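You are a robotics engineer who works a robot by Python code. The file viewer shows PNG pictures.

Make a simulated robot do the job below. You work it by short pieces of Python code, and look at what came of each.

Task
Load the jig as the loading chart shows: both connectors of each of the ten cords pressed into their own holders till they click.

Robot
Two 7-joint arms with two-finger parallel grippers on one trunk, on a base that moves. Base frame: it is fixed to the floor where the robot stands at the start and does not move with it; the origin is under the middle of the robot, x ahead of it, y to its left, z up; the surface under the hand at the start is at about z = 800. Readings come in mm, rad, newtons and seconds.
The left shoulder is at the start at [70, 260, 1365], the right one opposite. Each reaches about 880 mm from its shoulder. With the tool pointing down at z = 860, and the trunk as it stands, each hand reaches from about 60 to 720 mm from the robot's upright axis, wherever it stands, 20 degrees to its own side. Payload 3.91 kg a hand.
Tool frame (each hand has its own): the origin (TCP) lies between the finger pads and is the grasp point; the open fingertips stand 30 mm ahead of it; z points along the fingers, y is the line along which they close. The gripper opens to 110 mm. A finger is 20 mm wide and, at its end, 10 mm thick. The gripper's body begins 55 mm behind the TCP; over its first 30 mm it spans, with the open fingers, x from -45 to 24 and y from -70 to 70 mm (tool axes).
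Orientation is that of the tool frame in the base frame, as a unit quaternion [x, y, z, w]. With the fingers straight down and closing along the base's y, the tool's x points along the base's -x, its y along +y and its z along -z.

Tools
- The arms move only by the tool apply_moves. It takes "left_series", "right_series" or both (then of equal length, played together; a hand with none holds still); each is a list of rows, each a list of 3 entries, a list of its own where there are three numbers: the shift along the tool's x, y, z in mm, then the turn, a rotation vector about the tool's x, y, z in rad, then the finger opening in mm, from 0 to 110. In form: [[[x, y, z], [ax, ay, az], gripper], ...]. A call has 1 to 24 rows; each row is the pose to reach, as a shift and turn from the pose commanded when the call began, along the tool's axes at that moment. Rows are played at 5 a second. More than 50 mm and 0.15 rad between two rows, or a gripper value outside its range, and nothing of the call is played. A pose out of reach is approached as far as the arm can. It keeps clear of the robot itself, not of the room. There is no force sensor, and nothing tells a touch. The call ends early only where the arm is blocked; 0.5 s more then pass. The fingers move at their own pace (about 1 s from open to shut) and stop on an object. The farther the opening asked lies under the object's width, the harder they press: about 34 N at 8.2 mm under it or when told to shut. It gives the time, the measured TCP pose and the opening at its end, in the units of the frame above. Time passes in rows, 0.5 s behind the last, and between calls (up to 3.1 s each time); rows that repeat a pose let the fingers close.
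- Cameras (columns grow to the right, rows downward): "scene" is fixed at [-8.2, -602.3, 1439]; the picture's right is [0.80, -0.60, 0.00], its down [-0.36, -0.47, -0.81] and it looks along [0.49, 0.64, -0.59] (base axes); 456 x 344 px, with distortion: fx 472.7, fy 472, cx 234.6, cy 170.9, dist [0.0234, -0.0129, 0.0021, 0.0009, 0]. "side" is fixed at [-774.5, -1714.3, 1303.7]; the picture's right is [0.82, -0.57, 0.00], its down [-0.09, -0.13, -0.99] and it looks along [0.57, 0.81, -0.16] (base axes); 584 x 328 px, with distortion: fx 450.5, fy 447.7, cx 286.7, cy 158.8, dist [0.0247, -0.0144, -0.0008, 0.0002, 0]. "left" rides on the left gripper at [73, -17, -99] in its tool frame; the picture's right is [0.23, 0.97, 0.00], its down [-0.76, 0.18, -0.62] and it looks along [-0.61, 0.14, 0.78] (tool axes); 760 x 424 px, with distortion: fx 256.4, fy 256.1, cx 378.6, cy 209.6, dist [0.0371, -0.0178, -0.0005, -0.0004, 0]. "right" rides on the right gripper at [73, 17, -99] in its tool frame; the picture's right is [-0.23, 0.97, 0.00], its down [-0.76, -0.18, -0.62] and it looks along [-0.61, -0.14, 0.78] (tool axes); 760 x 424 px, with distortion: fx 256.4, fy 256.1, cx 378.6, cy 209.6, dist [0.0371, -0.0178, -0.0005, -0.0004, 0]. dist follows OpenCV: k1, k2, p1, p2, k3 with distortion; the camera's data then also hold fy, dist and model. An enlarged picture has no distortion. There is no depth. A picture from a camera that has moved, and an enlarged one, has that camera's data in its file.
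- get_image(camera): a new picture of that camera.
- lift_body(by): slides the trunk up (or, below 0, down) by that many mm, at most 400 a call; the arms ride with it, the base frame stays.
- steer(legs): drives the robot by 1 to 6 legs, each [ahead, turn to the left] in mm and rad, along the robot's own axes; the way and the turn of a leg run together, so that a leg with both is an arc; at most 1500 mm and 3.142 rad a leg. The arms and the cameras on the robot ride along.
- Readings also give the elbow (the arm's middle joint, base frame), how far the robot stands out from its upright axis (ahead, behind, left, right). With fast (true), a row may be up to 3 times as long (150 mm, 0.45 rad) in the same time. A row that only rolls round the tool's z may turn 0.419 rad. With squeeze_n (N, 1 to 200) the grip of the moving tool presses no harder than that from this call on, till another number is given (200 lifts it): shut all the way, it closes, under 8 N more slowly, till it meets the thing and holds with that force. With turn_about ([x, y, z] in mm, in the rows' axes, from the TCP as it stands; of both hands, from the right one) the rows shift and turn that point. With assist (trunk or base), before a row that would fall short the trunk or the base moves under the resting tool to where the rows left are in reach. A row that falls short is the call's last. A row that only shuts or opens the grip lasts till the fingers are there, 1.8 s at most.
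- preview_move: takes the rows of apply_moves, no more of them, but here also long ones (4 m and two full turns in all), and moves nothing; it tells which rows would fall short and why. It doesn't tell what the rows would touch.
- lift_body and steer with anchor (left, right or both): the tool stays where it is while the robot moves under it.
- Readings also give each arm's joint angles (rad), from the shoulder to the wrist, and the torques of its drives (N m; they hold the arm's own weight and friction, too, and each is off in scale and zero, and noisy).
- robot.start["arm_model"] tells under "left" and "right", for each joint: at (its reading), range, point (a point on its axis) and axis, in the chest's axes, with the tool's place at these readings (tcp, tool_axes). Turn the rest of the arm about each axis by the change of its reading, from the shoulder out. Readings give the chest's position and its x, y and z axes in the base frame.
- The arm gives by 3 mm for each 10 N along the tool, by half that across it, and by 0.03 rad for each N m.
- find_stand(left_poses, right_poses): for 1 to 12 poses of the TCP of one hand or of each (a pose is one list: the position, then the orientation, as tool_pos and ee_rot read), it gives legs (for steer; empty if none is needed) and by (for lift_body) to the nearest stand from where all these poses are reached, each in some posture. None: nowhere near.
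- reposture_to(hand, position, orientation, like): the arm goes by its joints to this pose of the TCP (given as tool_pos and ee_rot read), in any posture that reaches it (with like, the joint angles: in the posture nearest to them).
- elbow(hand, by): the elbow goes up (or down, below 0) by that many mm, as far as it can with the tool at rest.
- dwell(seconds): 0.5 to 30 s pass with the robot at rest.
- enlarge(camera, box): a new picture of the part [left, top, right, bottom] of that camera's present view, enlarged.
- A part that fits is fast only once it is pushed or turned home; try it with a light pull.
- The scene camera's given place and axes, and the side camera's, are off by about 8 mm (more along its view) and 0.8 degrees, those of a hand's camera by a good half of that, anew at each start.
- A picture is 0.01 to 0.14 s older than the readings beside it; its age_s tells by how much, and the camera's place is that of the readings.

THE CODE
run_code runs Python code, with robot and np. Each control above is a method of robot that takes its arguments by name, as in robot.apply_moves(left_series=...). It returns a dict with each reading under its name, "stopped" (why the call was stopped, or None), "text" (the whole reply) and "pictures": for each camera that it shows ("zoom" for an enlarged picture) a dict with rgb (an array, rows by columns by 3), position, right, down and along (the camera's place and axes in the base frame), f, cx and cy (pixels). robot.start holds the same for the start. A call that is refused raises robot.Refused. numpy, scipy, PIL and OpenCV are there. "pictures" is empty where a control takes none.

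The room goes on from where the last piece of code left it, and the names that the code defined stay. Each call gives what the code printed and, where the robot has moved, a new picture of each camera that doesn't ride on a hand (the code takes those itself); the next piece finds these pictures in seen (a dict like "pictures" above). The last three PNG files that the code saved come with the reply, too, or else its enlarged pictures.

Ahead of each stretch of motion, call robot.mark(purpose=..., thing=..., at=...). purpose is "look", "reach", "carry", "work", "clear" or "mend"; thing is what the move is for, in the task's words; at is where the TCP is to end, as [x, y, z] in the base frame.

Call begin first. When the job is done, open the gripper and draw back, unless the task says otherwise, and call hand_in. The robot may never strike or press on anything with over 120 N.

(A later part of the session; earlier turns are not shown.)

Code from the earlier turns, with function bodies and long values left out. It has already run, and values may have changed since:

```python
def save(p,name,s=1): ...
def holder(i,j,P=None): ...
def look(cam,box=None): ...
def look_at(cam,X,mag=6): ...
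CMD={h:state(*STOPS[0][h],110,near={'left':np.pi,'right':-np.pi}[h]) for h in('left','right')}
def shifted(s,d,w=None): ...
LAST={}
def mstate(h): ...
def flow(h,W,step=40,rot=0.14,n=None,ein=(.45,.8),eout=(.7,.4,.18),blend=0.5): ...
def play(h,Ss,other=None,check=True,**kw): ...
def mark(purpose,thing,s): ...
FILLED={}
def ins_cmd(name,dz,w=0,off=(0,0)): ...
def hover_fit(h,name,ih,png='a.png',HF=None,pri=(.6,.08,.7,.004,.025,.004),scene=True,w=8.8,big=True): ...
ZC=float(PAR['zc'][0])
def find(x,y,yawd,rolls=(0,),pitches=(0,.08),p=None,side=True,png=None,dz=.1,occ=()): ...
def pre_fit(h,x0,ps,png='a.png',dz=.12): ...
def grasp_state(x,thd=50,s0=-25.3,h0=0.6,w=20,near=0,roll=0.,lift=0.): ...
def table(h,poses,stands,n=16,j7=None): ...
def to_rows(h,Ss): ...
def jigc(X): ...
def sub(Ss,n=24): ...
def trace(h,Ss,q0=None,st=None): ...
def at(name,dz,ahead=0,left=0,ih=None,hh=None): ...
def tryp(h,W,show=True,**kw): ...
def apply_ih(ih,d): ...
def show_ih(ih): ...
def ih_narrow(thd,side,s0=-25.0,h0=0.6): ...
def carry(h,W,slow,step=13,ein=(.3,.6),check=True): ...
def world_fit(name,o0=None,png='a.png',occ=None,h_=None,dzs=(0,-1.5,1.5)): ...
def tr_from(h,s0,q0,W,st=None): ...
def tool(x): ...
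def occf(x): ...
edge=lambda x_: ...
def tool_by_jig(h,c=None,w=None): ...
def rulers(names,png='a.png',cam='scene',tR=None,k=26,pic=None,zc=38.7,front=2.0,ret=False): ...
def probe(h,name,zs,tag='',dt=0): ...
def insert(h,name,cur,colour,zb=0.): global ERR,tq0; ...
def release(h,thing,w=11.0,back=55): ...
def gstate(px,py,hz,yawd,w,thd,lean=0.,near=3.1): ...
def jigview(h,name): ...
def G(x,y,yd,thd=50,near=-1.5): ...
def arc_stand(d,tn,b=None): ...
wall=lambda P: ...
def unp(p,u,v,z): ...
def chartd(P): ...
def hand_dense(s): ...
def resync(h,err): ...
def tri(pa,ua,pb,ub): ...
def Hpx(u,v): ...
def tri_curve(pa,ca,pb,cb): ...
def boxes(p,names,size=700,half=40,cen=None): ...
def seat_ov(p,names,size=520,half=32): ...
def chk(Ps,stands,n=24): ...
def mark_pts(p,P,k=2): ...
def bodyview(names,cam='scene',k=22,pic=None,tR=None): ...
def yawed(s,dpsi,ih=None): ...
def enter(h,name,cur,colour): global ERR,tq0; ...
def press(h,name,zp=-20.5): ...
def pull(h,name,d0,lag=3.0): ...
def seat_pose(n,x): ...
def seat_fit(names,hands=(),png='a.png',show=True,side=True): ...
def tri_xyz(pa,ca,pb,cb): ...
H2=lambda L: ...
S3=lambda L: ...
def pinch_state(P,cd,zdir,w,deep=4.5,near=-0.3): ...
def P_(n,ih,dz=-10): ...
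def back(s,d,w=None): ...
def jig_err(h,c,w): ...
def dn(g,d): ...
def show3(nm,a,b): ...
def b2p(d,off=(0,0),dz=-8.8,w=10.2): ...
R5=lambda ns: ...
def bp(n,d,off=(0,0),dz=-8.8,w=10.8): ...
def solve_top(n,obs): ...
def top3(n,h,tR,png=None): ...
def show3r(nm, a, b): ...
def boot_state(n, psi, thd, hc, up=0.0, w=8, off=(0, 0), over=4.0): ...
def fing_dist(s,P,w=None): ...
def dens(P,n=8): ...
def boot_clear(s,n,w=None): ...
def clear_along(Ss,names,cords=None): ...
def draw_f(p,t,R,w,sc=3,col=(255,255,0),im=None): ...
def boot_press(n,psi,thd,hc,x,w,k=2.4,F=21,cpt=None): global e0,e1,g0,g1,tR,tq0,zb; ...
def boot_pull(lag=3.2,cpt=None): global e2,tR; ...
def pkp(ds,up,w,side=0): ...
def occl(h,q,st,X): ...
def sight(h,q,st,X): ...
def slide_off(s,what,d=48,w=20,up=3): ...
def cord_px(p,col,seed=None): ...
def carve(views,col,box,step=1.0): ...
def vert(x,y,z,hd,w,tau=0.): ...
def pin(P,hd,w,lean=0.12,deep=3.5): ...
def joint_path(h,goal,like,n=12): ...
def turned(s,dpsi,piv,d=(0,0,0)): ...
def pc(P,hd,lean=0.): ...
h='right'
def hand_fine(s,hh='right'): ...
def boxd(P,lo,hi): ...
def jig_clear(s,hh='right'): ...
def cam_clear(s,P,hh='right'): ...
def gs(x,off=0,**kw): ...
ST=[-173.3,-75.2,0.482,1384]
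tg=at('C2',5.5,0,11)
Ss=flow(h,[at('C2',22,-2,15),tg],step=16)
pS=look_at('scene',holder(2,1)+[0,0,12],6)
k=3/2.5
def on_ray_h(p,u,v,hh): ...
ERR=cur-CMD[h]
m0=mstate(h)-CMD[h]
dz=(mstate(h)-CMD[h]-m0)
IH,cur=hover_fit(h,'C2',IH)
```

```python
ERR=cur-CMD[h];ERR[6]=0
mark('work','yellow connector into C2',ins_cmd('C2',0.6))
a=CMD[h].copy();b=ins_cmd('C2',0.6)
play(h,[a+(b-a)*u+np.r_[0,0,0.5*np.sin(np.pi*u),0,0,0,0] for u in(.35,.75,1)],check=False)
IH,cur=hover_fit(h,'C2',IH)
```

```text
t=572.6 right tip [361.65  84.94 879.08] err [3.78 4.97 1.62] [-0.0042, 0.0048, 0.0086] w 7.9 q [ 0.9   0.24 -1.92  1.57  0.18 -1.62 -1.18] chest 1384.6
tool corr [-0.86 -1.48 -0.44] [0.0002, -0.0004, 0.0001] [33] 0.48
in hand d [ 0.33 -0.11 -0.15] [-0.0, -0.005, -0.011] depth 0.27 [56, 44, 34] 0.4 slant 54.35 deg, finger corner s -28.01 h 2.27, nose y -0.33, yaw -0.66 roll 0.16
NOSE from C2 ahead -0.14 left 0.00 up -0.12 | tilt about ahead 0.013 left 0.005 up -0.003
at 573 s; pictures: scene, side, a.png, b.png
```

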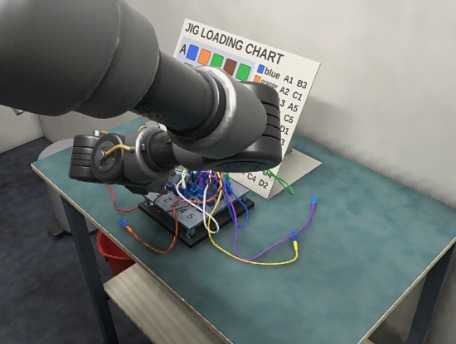

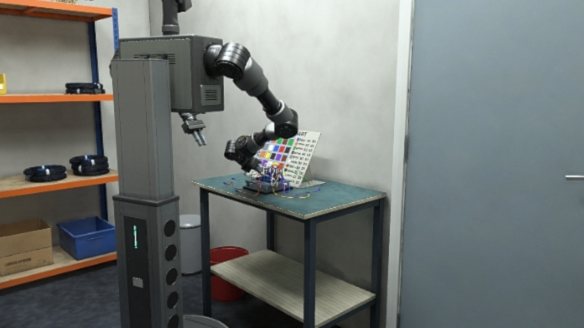

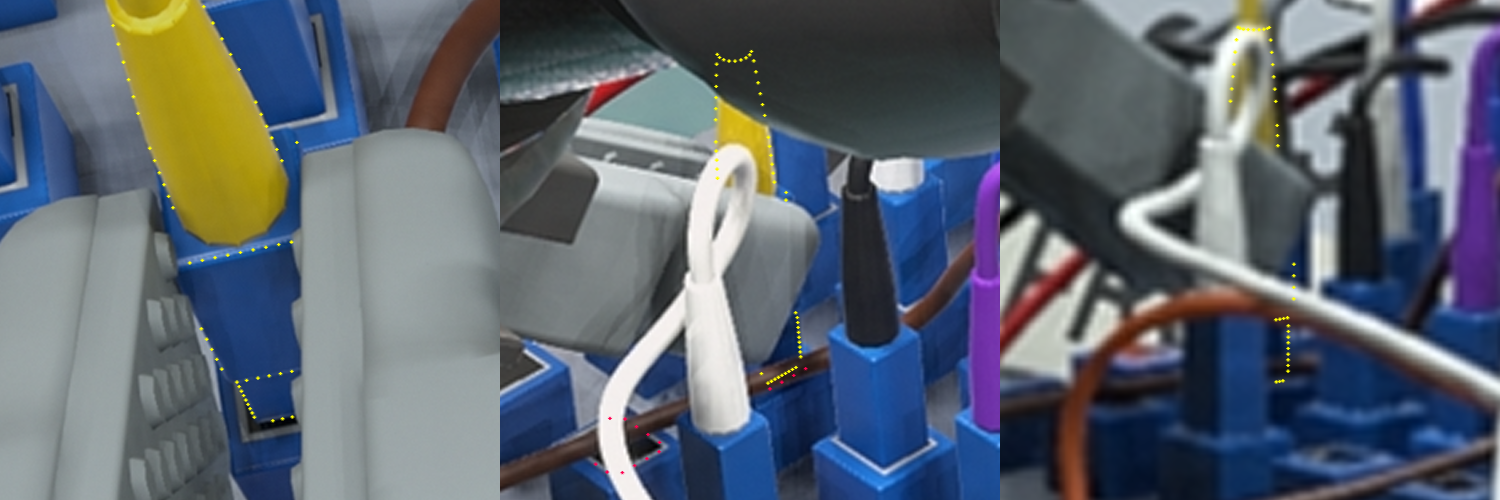

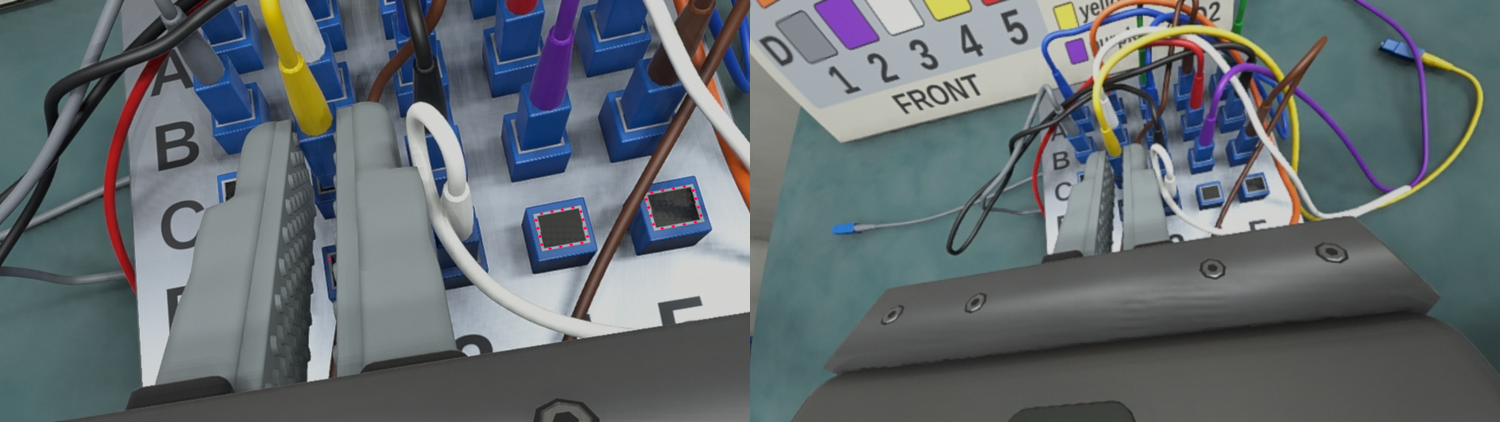

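```python
ok=enter(h,'C2',cur,'yellow');print(ok)
if ok: d0=press(h,'C2',-19.5)
save(look_at('scene',holder(2,1)+[0,0,12],6),'a.png',2.5)
```

```text
t=573.6 right tip [361.35  85.31 875.72] err [3.46 5.1  2.65] [-0.0085, 0.0044, 0.0062] w 7.9 q [ 0.9   0.23 -1.92  1.55  0.17 -1.62 -1.18] chest 1384.7
force [ 0.93  0.75 -5.19]
nose from C2 ahead -0.16 left 0.03 up -2.53 | tilt -0.002 0.000 -0.004 [38, 2] 0.44 lag [-0.17  0.07  1.97]
True
t=574.7 right tip [360.96  84.27 867.85] err [3.07 4.06 9.79] [-0.0062, 0.0274, 0.0108] w 7.9 q [ 0.9   0.21 -1.97  1.51  0.18 -1.6  -1.14] chest 1385.5
force [ -1.69   0.77 -21.76]
nose from C2 ahead -0.14 left 0.09 up -10.48 | tilt 0.002 -0.023 -0.004 [43, 6] 0.43 lag [-0.6  -0.02  8.91]
at 575 s; pictures: scene, side, b.png, c.png, a.png
```

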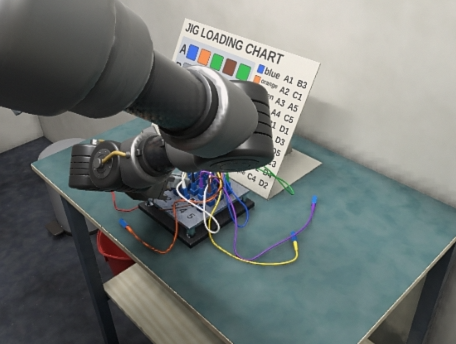

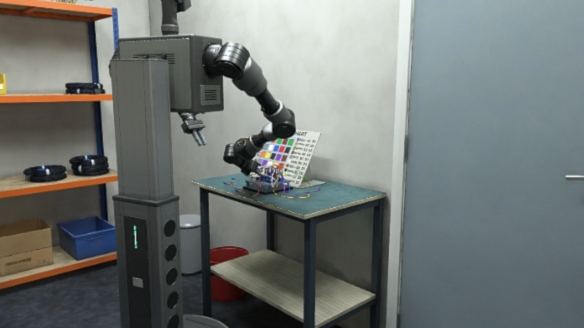

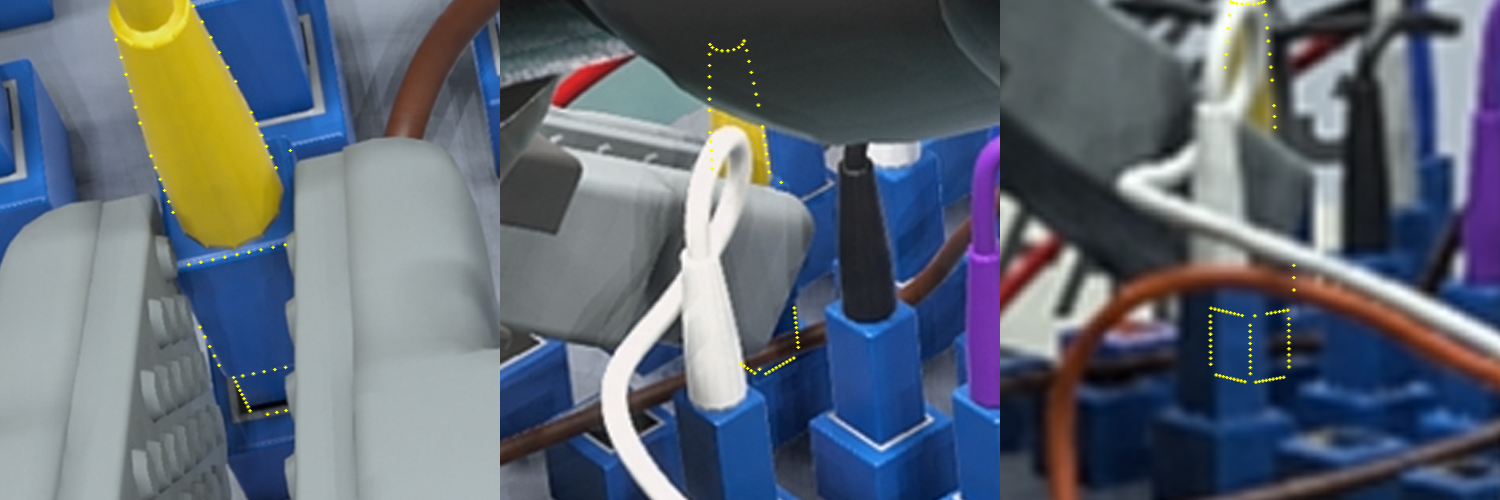

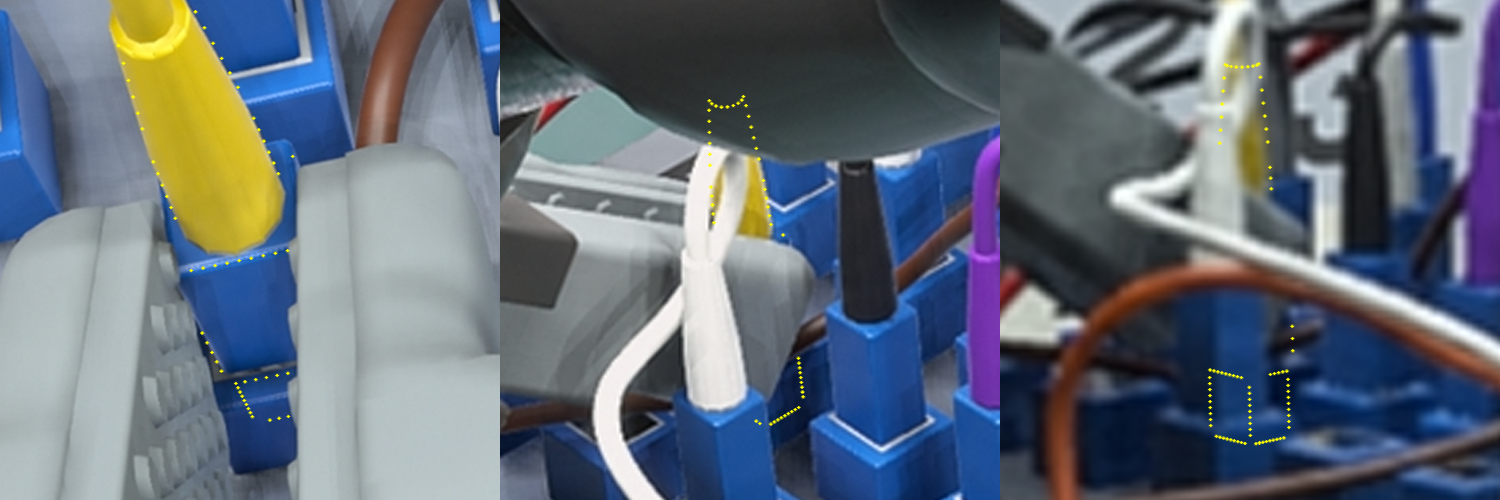

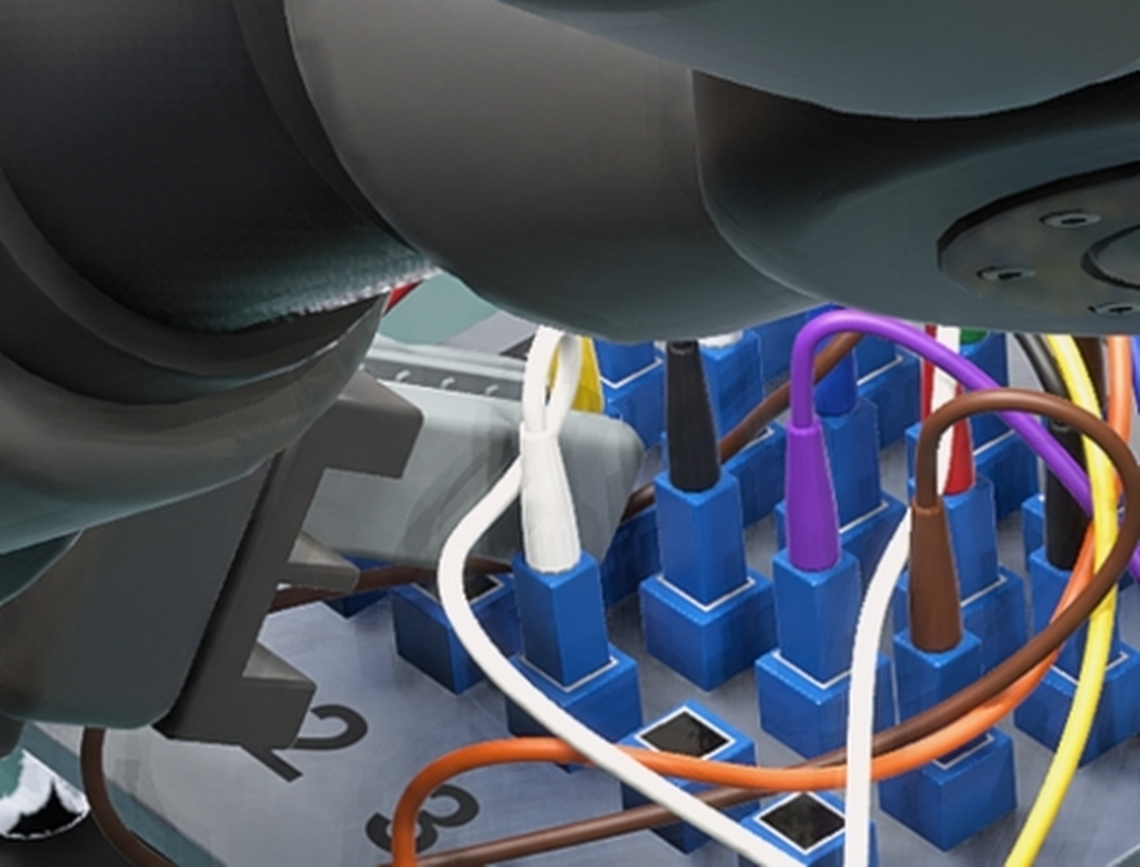

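```python
d1=pull(h,'C2',d0,2.9)
```

```text
t=575.6 right tip [360.64  84.4  867.72] err [ 2.75  4.19 -2.26] [0.0019, -0.0087, 0.007] w 7.9 q [ 0.89  0.23 -1.92  1.54  0.16 -1.6  -1.18] chest 1384.3
force [ 0.89 -1.62  8.03]
nose from C2 ahead -0.46 left 0.11 up -10.66 | tilt -0.001 0.012 0.003 [42, 7] 0.48 lag [-0.23  0.08 -3.03]
rise -0.18
at 576 s; pictures: scene, side, a.png
```

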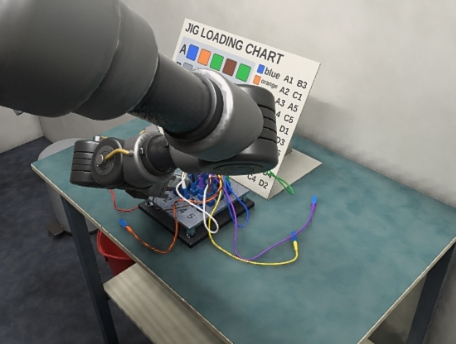

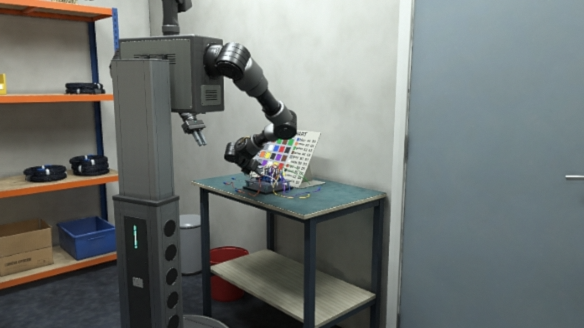

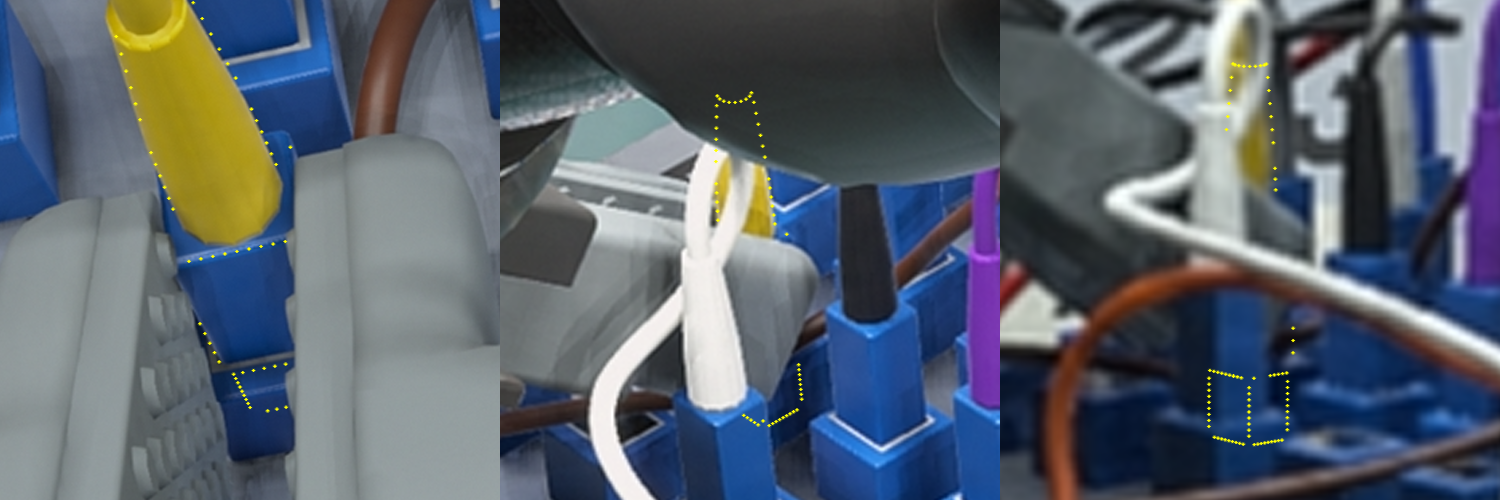

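```python
FILLED['C2']='yellow' if isinstance(FILLED['C4'],str) else FILLED['C4'];print(FILLED['C4'])
s=ins_cmd('C2',d0[2]+0.2)
slide_off(s,'yellow connector in C2',d=48,w=0,up=4)
pS=look('scene');pH=look('right')
save(pH,'a.png',2);save(look_at('scene',[470,-100,810],3),'b.png',2);save(look_at('right',holder(2,2)+[0,0,15],3),'c.png',2)
```

```text
purple
t=576.4 right tip [361.54  85.   868.59] err [3.65 4.79 1.31] [0.0001, 0.0033, 0.0091] w 8.6 q [ 0.89  0.23 -1.94  1.53  0.17 -1.6  -1.16] chest 1384.8
t=578.2 right tip [323.48  79.74 899.3 ] err [ 4.19  4.03 -0.16] [-0.0014, 0.0023, 0.0072] w 0.2 q [ 0.92  0.22 -1.96  1.7   0.16 -1.76 -1.14] chest 1384.7
at 578 s; pictures: scene, side, a.png, b.png, c.png
```

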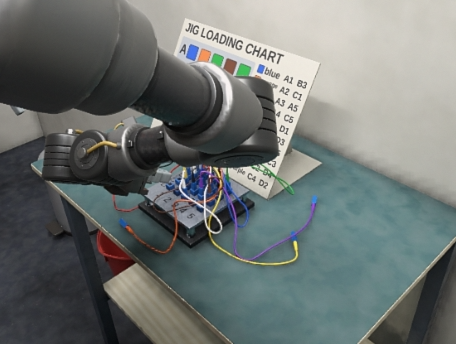

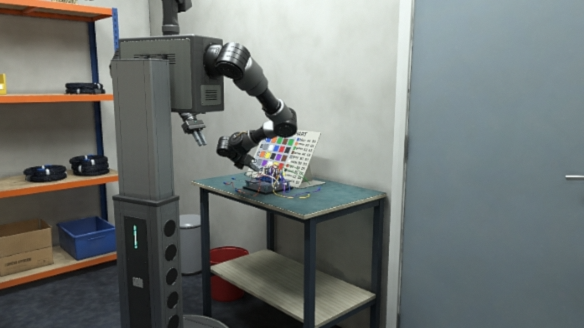

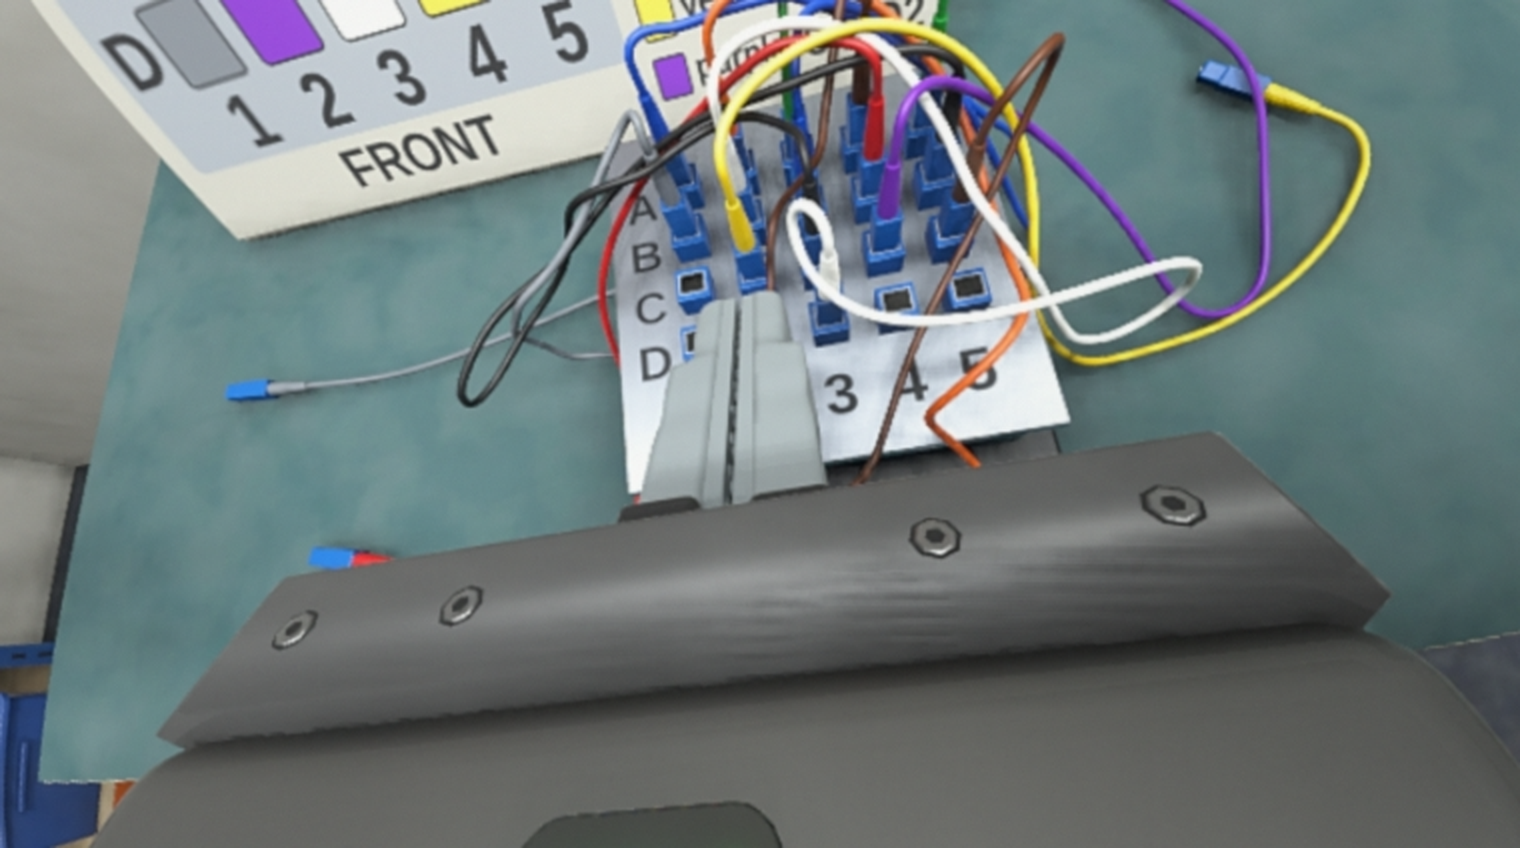

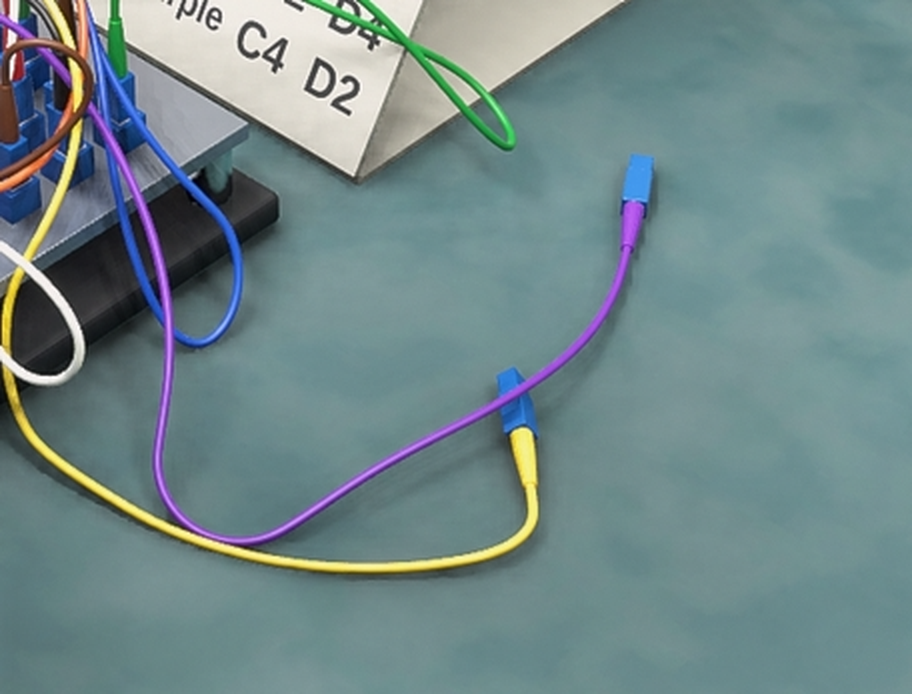

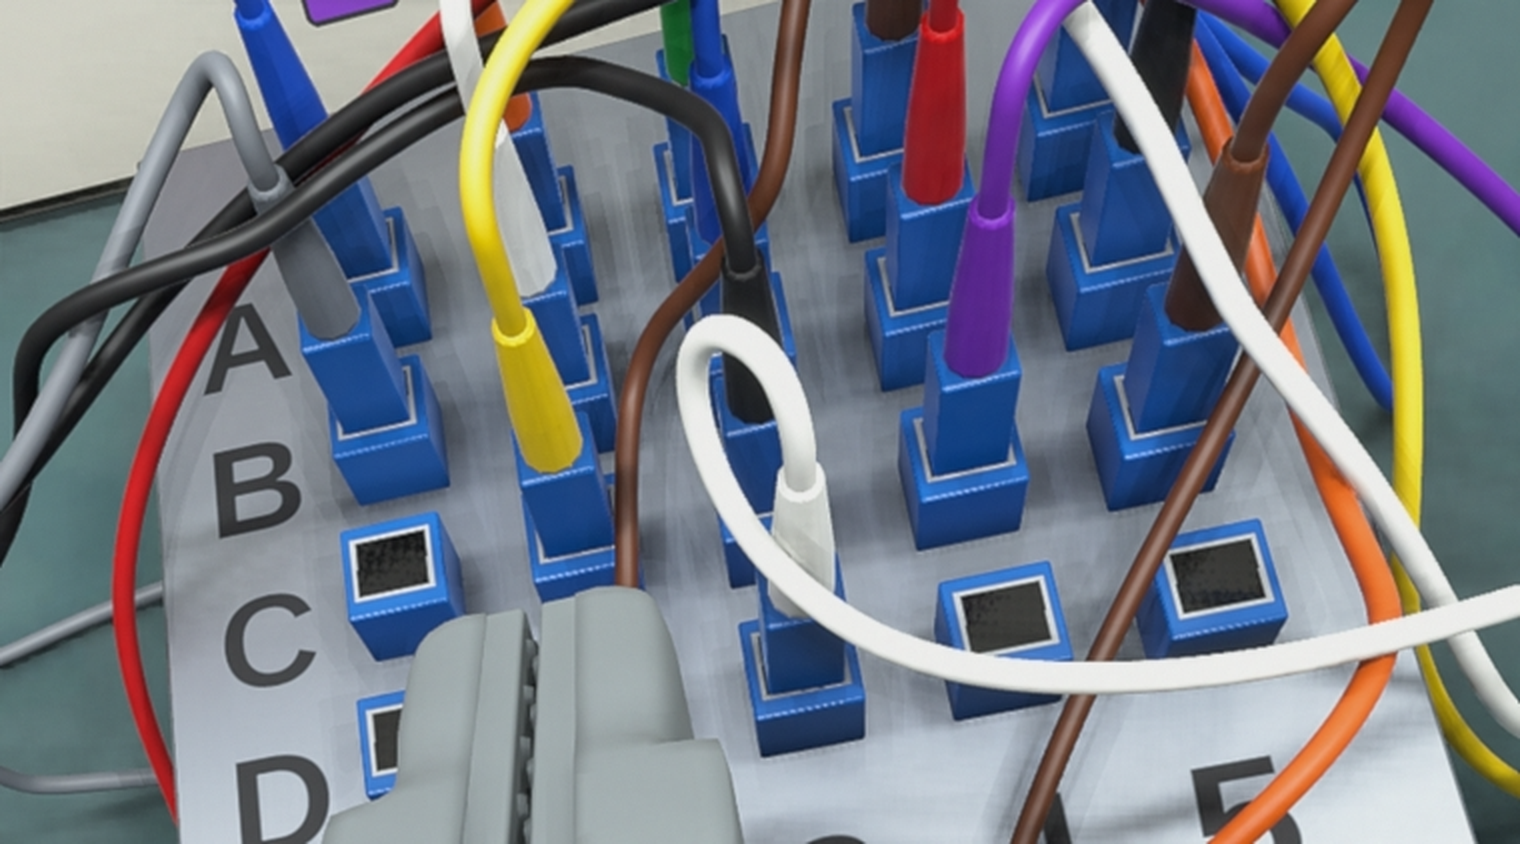

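```python
FILLED['C2']='yellow'
pS3=look_at('scene',[470,-100,810],3)
for nm,a,b in(('pu',(641,162),(635,205)),('y2',(509,378),(522,430))):
    A_=unp(pS3,a[0]/2,a[1]/2,ZC);B_=unp(pS3,b[0]/2,b[1]/2,ZC);print(nm,A_,np.degrees(np.arctan2(*(A_-B_)[[1,0]])))
    xx,pp=find(A_[0],A_[1],np.degrees(np.arctan2(*(A_-B_)[[1,0]])),rolls=(0,1.57,0.8,-0.8),png='a.png' if nm=='pu' else 'b.png')
    if nm=='pu': x,ps=xx,pp
    else: x2=xx
```

```text
pu [591.04 -61.41 803.51] 40.45513904098237
conn [590.65 -61.89] yaw 39.5 dz 0.7 pitch 0.4 roll 1.1 [135, 136] 0.33
y2 [ 478.88 -114.68  803.51] 57.27422860177531
conn [ 478.34 -116.27] yaw 54.1 dz -0.0 pitch 0.2 roll 57.5 [132, 127] 0.43
at 578 s; pictures: a.png, b.png
```

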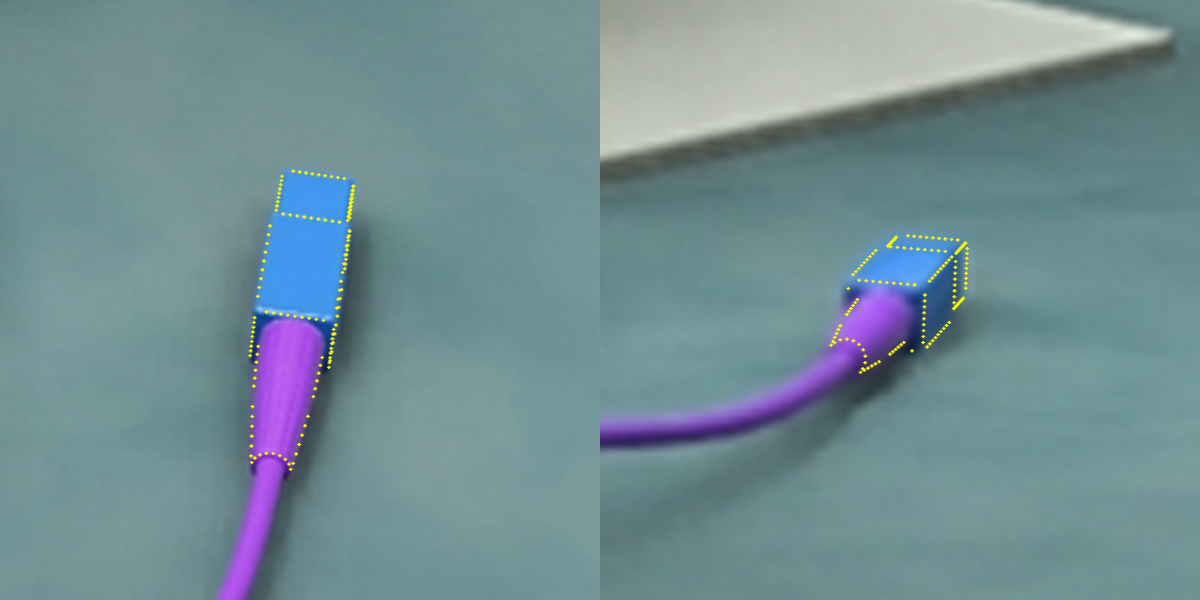

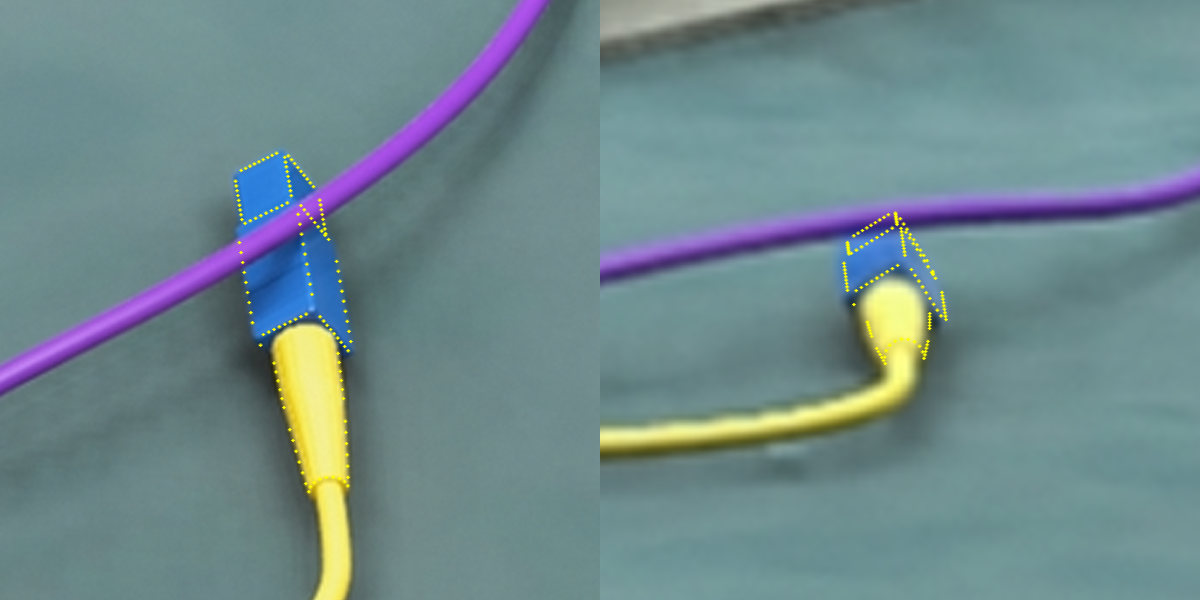

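```python
pk=grasp_state(x,thd=50,s0=-24.8,near=-2.4);print(np.round(pk,2))
pre=shifted(pk,[0,0,20])-np.array([2,3,-3,0,0,0,0])
opts=[[[312,40,925,0.2,0.85,0],[335,-50,955,0.4,0.5,20],[400,-110,980,-0.4,0.1,20],[500,-110,940,-1.6,-0.35,20]],
      [[312,40,930,0.1,0.75,0],[340,-40,975,-0.2,0.3,20],[430,-110,975,-1.0,-0.1,20],[520,-105,920,-1.9,-0.45,20]],
      [[312,0,935,0.3,0.88,0],[338,-80,945,0.6,0.5,20],[420,-130,960,-0.4,0.0,20],[510,-115,920,-1.7,-0.4,20]]]
for o in opts:
    W=[np.r_[b[:5],0,b[5]] for b in o]+[shifted(pre,[-5,-4,25]),pre];Ss=tryp(h,W);T=trace(h,Ss);print(np.round(T[::3,:7],2),np.round(np.abs(np.diff(T[:,:7],axis=0)).max(0),2),'chart %.0f'%min(chartd(hand_dense(s)) for s in Ss))
```

```text
[577.46 -72.79 807.91  -2.45  -0.69   0.    20.  ]
29 R7,8,9,10,11,12,13,14,15,16,22:j6 q3 max 1.18 j5 min -0.23 j6 min -2.01 j2 min -0.32 end [ 0.69 -0.3   1.18  1.18  0.14 -1.02 -1.46]
[[ 0.92  0.28 -1.94  1.79  0.15 -1.76 -1.17]
 [ 0.42  0.57 -1.16  2.14  0.44 -1.64 -2.22]
 [ 0.34  0.44 -0.75  2.08  0.68 -1.98 -2.6 ]
 [ 0.2   0.01  0.06  1.94 -0.23 -2.01 -2.19]
 [ 0.28  0.07  0.02  1.78  0.17 -2.01 -2.14]
 [ 0.44 -0.08  0.42  1.61 -0.23 -2.01 -1.72]
 [ 0.52 -0.06  0.48  1.5   0.05 -1.96 -1.65]
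 [ 0.55 -0.12  0.64  1.43  0.19 -1.73 -1.55]
 [ 0.61 -0.25  0.89  1.36  0.26 -1.38 -1.51]
 [ 0.69 -0.31  1.16  1.21  0.15 -1.04 -1.47]] [0.32 0.3  0.54 0.14 0.68 0.15 0.61] chart 66
26 R6,7,8,9,10,11,12,13,14,15,21:j6 q3 max 1.27 j5 min -0.21 j6 min -2.01 j2 min -0.34 end [ 0.75 -0.32  1.27  1.18  0.22 -1.01 -1.61]
[[ 0.88  0.28 -1.87  1.78  0.16 -1.78 -1.22]
 [ 0.55  0.41 -1.23  2.01  0.37 -1.91 -1.83]
 [ 0.24  0.24 -0.48  1.99  0.19 -2.01 -2.04]
 [ 0.22 -0.03  0.08  1.87 -0.21 -2.01 -1.86]
 [ 0.34  0.01  0.13  1.71  0.19 -2.01 -1.89]
 [ 0.48 -0.02  0.35  1.56  0.24 -2.   -1.73]
 [ 0.52 -0.1   0.54  1.46  0.39 -1.77 -1.66]
 [ 0.63 -0.26  0.88  1.37  0.43 -1.39 -1.67]
 [ 0.74 -0.33  1.26  1.21  0.24 -1.03 -1.62]] [0.22 0.2  0.53 0.1  0.47 0.17 0.26] chart 66
31 R9,10,11,12,13,14,15,16,22:j6 q3 max 1.22 j5 min -0.17 j6 min -2.01 j2 min -0.33 end [ 0.71 -0.31  1.22  1.18  0.18 -1.02 -1.53]
[[ 0.94  0.27 -1.99  1.79  0.15 -1.77 -1.13]
 [ 0.87  0.7  -1.82  2.17  0.21 -1.5  -1.54]
 [ 0.08  0.31 -0.43  2.14  0.47 -1.78 -2.97]
 [ 0.19  0.13 -0.11  1.99  0.11 -2.01 -2.64]
 [ 0.26 -0.01  0.19  1.81 -0.17 -2.01 -2.29]
 [ 0.36  0.06  0.14  1.63  0.23 -2.01 -2.24]
 [ 0.5  -0.03  0.44  1.5  -0.   -2.01 -1.86]
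 [ 0.53 -0.06  0.55  1.43  0.15 -1.87 -1.71]
 [ 0.56 -0.15  0.72  1.39  0.29 -1.62 -1.61]
 [ 0.67 -0.3   1.05  1.31  0.28 -1.23 -1.57]
 [ 0.71 -0.31  1.22  1.18  0.18 -1.02 -1.53]] [0.76 0.21 1.01 0.15 0.4  0.17 1.2 ] chart 66
at 578 s; pictures: scene, side
```

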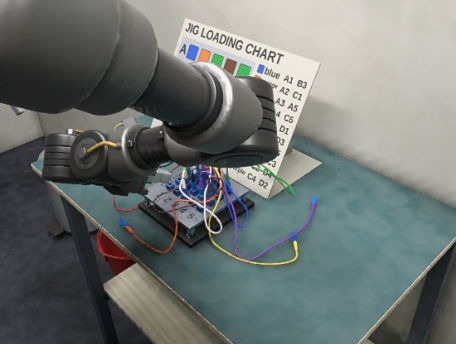

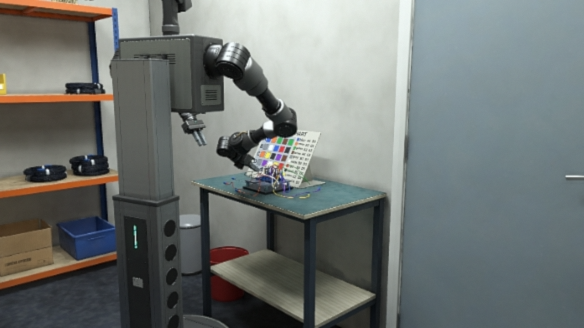

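```python
m,Q=table(h,[pre,np.array([338,-80,950,0.82,0.56,0,0]),np.array([400,-120,960,0,0,0,0])],[ST],n=40);print(np.round(m,2),np.round(Q[0],2))
```

```text
[[1.01 0.31 0.41]] [[ 0.87  0.71 -1.51  1.17 -0.25 -0.32  1.48]
 [ 0.75  0.91 -1.24  2.21 -0.96 -0.94 -1.14]
 [ 1.61  0.67 -2.15  1.79 -1.02 -0.08  0.  ]]
at 578 s; pictures: none, as the robot has not moved
```

```python
q1,JP=joint_path(h,pre,[0.95,0.6,-1.7,1.17,-0.3,-0.32,1.48],n=12);print(np.round(q1,2));print(np.round(JP,2))
JP[:,6]=20;JP[:2,6]=0
Ss=tryp(h,list(JP[1:]));T=trace(h,Ss);print(np.round(T[::3,:7],2))
```

```text
[ 0.93  0.71 -1.64  1.18 -0.21 -0.31  1.55]
[[320.24  78.09 899.96   0.13   0.94  -0.01   0.  ]
 [347.98  79.04 887.72   0.01   0.91   0.2    0.  ]
 [375.58  76.82 876.23  -0.13   0.84   0.41   0.  ]
 [402.76  71.38 865.58  -0.31   0.71   0.59   0.  ]
 [429.25  62.71 855.89  -0.56   0.51   0.73   0.  ]
 [454.78  50.89 847.33  -0.88   0.25   0.81   0.  ]
 [479.11  36.04 840.06  -1.25  -0.05   0.81   0.  ]
 [501.99  18.34 834.32  -1.58  -0.32   0.73   0.  ]
 [523.23  -1.99 830.3   -1.86  -0.51   0.59   0.  ]
 [542.63 -24.67 828.25  -2.08  -0.63   0.41   0.  ]
 [560.08 -49.38 828.38  -2.27  -0.68   0.21   0.  ]
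 [575.46 -75.79 830.91  -2.45  -0.69   0.     0.  ]]
23 ok q3 max -0.19 j5 min -0.55 j6 min -1.73 j2 min 0.23 end [ 0.39  0.39 -0.19  1.13 -0.55 -0.64  0.51]
[[ 0.92  0.23 -1.96  1.69  0.18 -1.73 -1.1 ]
 [ 0.9   0.3  -1.93  1.61  0.32 -1.53 -0.9 ]
 [ 0.78  0.39 -1.71  1.52  0.4  -1.28 -0.76]
 [ 0.6   0.44 -1.33  1.45  0.28 -1.05 -0.56]
 [ 0.48  0.44 -0.98  1.38  0.06 -0.88 -0.28]
 [ 0.41  0.43 -0.67  1.3  -0.17 -0.75  0.02]
 [ 0.38  0.4  -0.39  1.21 -0.39 -0.67  0.3 ]
 [ 0.39  0.39 -0.2   1.14 -0.54 -0.64  0.49]]
at 578 s; pictures: scene, side
```

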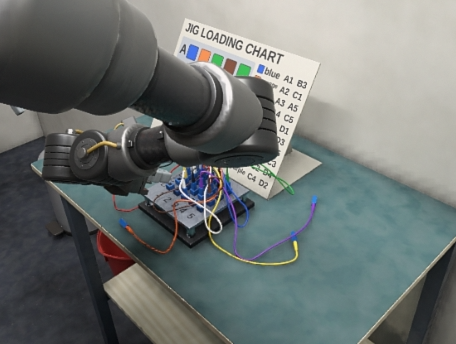

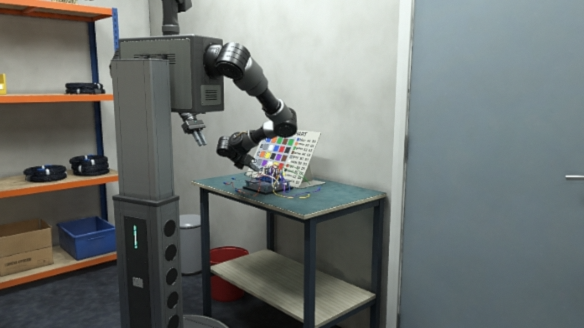

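```python
def evalp(W,hh=None,k=3):
    hh=hh or h;Ss=tryp(hh,W);T=trace(hh,Ss)
    if k: print(np.round(T[::k,:7],2))
    print('dq',np.round(np.abs(np.diff(T[:,:7],axis=0)).max(0),2),'chart %.0f'%min(chartd(hand_dense(s)) for s in Ss),'jig',np.min([jig_clear(s,hh) for s in Ss[1:]],0).tolist());return Ss
opts=[[[312,45,922,0.15,0.88,0.2,0],[330,-45,955,0.1,0.55,0.45,20],[410,-115,955,-0.7,0.05,0.4,20],[510,-112,910,-1.75,-0.45,0.2,20]],
      [[312,45,922,0.3,0.85,0.15,0],[330,-50,950,0.5,0.5,0.3,20],[400,-115,955,-0.3,0.0,0.25,20],[510,-112,910,-1.7,-0.45,0.1,20]],
      [[312,30,928,0.35,0.85,0.0,0],[335,-70,945,0.75,0.45,0.1,20],[400,-120,955,0,0.0,0.1,20],[510,-112,910,-1.6,-0.4,0.1,20]]]
for o in opts: evalp([np.array(b,float) for b in o]+[shifted(pre,[-5,-4,22]),pre])
```

```text
25 ok q3 max 1.08 j5 min -0.66 j6 min -1.82 j2 min -0.40 end [ 0.63 -0.28  1.08  1.18  0.05 -1.03 -1.3 ]
[[ 0.94  0.26 -1.99  1.77  0.17 -1.75 -1.09]
 [ 0.94  0.66 -1.91  2.14  0.28 -1.44 -1.09]
 [ 0.06 -0.4   0.5   2.17 -0.58 -1.62 -2.37]
 [ 0.23 -0.29  0.55  2.02 -0.45 -1.79 -2.1 ]
 [ 0.34 -0.22  0.59  1.83 -0.31 -1.81 -1.83]
 [ 0.42 -0.19  0.66  1.65 -0.15 -1.71 -1.62]
 [ 0.5  -0.22  0.78  1.5  -0.   -1.52 -1.47]
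 [ 0.59 -0.28  0.97  1.33  0.08 -1.21 -1.34]
 [ 0.63 -0.28  1.08  1.18  0.05 -1.03 -1.3 ]]
dq [1.   0.65 1.63 0.14 0.7  0.16 0.66] chart 66 jig [[69, 91, 81], [119, 144, 59]]
29 ok q3 max -0.59 j5 min -1.47 j6 min -1.73 j2 min 0.27 end [ 0.49  0.56 -0.61  1.15 -0.49 -0.5   0.87]
[[ 0.94  0.27 -1.99  1.78  0.16 -1.73 -1.11]
 [ 0.71  0.7  -1.51  2.12 -0.16 -1.32 -1.25]
 [ 0.63  0.74 -0.84  2.09 -1.46 -0.81 -0.37]
 [ 0.82  0.8  -0.97  1.91 -1.47 -0.57 -0.05]
 [ 0.84  0.8  -0.93  1.7  -1.45 -0.44  0.15]
 [ 0.82  0.79 -0.87  1.51 -1.39 -0.37  0.33]
 [ 0.76  0.77 -0.78  1.39 -1.27 -0.35  0.53]
 [ 0.66  0.75 -0.69  1.33 -1.07 -0.38  0.73]
 [ 0.54  0.68 -0.61  1.29 -0.79 -0.47  0.88]
 [ 0.49  0.57 -0.6   1.18 -0.5  -0.52  0.88]]
dq [0.31 0.2  0.63 0.13 0.91 0.19 0.41] chart 66 jig [[69, 91, 81], [119, 144, 59]]
32 R5,6,7,8,9,10,11,12,13,22:body q3 max 1.31 j5 min -0.80 j6 min -2.01 j2 min -0.40 end [ 0.77 -0.32  1.31  1.17  0.25 -1.   -1.68]
[[ 0.94  0.28 -1.98  1.79  0.15 -1.74 -1.15]
 [ 0.56  0.68 -1.37  2.13  0.06 -1.41 -1.77]
 [ 0.15 -0.4   0.54  2.09 -0.79 -1.81 -3.  ]
 [ 0.19 -0.05  0.15  1.97 -0.   -2.01 -3.  ]
 [ 0.26  0.02  0.11  1.81  0.2  -2.01 -2.76]
 [ 0.4  -0.1   0.45  1.65 -0.2  -2.01 -2.27]
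 [ 0.46 -0.05  0.43  1.53  0.11 -1.97 -2.14]
 [ 0.5  -0.08  0.52  1.45  0.26 -1.83 -1.96]
 [ 0.55 -0.15  0.67  1.39  0.4  -1.63 -1.84]
 [ 0.66 -0.28  0.98  1.32  0.43 -1.32 -1.77]
 [ 0.77 -0.33  1.3   1.21  0.27 -1.02 -1.68]]
dq [0.66 0.8  1.5  0.14 0.8  0.2  0.86] chart 66 jig [[69, 91, 81], [119, 144, 59]]
at 578 s; pictures: scene, side
```

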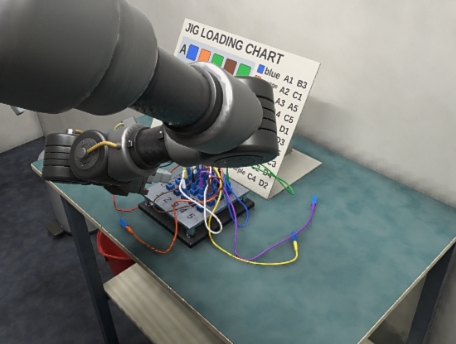

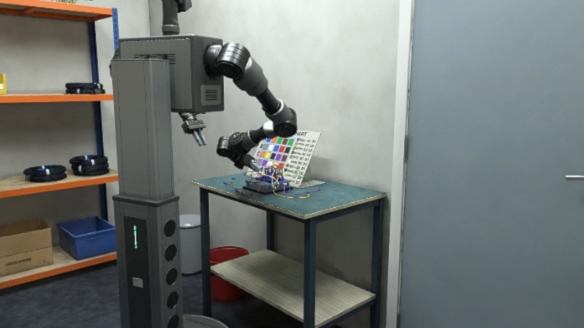

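```python
W=[np.array(b,float) for b in [[312,0,935,0.3,0.88,0,0],[338,-80,945,0.82,0.56,0,20],[385,-135,945,0.5,0.1,0,20],[450,-135,935,-0.7,-0.15,0,20],[520,-112,905,-1.8,-0.48,0,20]]]+[shifted(pre,[-5,-4,22]),pre]
Ss=flow(h,W)
r=robot.preview_move(right_series=to_rows(h,sub(Ss)));print(r['text'][:1500]);print([k for k in r.keys()])
W=[np.array(b,float) for b in opts[1]]+[shifted(pre,[-5,-4,22]),pre]
Ss=flow(h,W)
r=robot.preview_move(right_series=to_rows(h,sub(Ss)));print(r['text'][:1500])
```

```text
every row is in reach
['stopped', 'text', 'every row is in reach', 'pictures']
every row is in reach
at 578 s; pictures: scene, side
```

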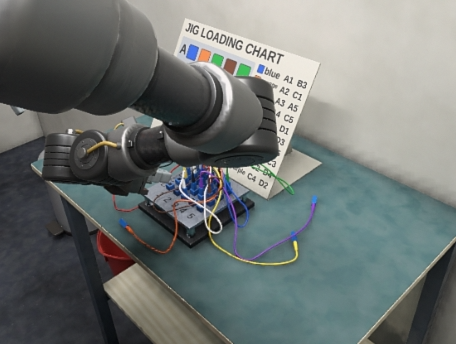

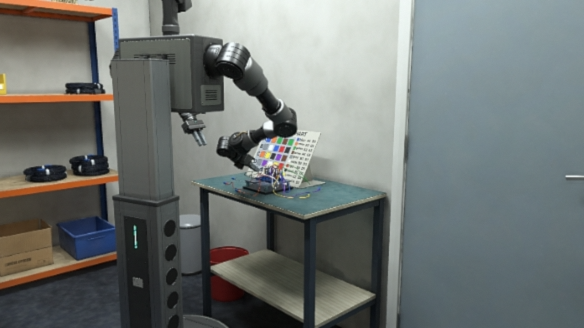

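```python
W=[np.array(b,float) for b in [[311,62,916,0.16,0.92,0,0],[312,0,935,0.3,0.88,0,20],[338,-80,945,0.82,0.56,0,20],[385,-135,945,0.5,0.1,0,20],[450,-135,935,-0.7,-0.15,0,20],[520,-112,905,-1.8,-0.48,0,20]]]+[shifted(pre,[-5,-4,22]),pre]
Ss=tryp(h,W);print(len(Ss))
mark('reach','purple connector',pre)
n1=len(Ss)//2
play(h,Ss[:n1],squeeze_n=200)
q=np.array(LAST[h+'_joint angles'])
if q[2]<-1.2 and q[4]<0:
    play(h,Ss[n1:])
    x,err=pre_fit(h,x,ps,dz=0.4)
```

```text
34 ok q3 max -0.88 j5 min -1.47 j6 min -1.78 j2 min 0.27 end [ 0.6   0.64 -0.89  1.16 -0.42 -0.43  1.08]
34
t=582.7 right tip [ 439.68 -131.29  934.76] err [ 2.73  2.7  -1.4 ] [-0.0048, -0.0053, 0.0091] w 19.5 q [ 1.32  0.75 -1.7   1.5  -1.24 -0.05  0.1 ] chest 1384.0
t=586.5 right tip [578.42 -72.33 830.05] err [ 2.97  3.46 -0.86] [-0.0074, -0.0048, -0.0093] w 19.5 q [ 0.74  0.69 -1.22  1.16 -0.33 -0.36  1.3 ] chest 1384.5
conn [590.79 -61.82] yaw 39.5 dz 0.6 pitch 0.6 roll -0.1 tool corr [ 0.03 -0.64  0.59] [133, 135] 0.36
err [ 3.    2.82 -0.27] [-0.0035, -0.0117, -0.0151]
at 586 s; pictures: scene, side, a.png
```

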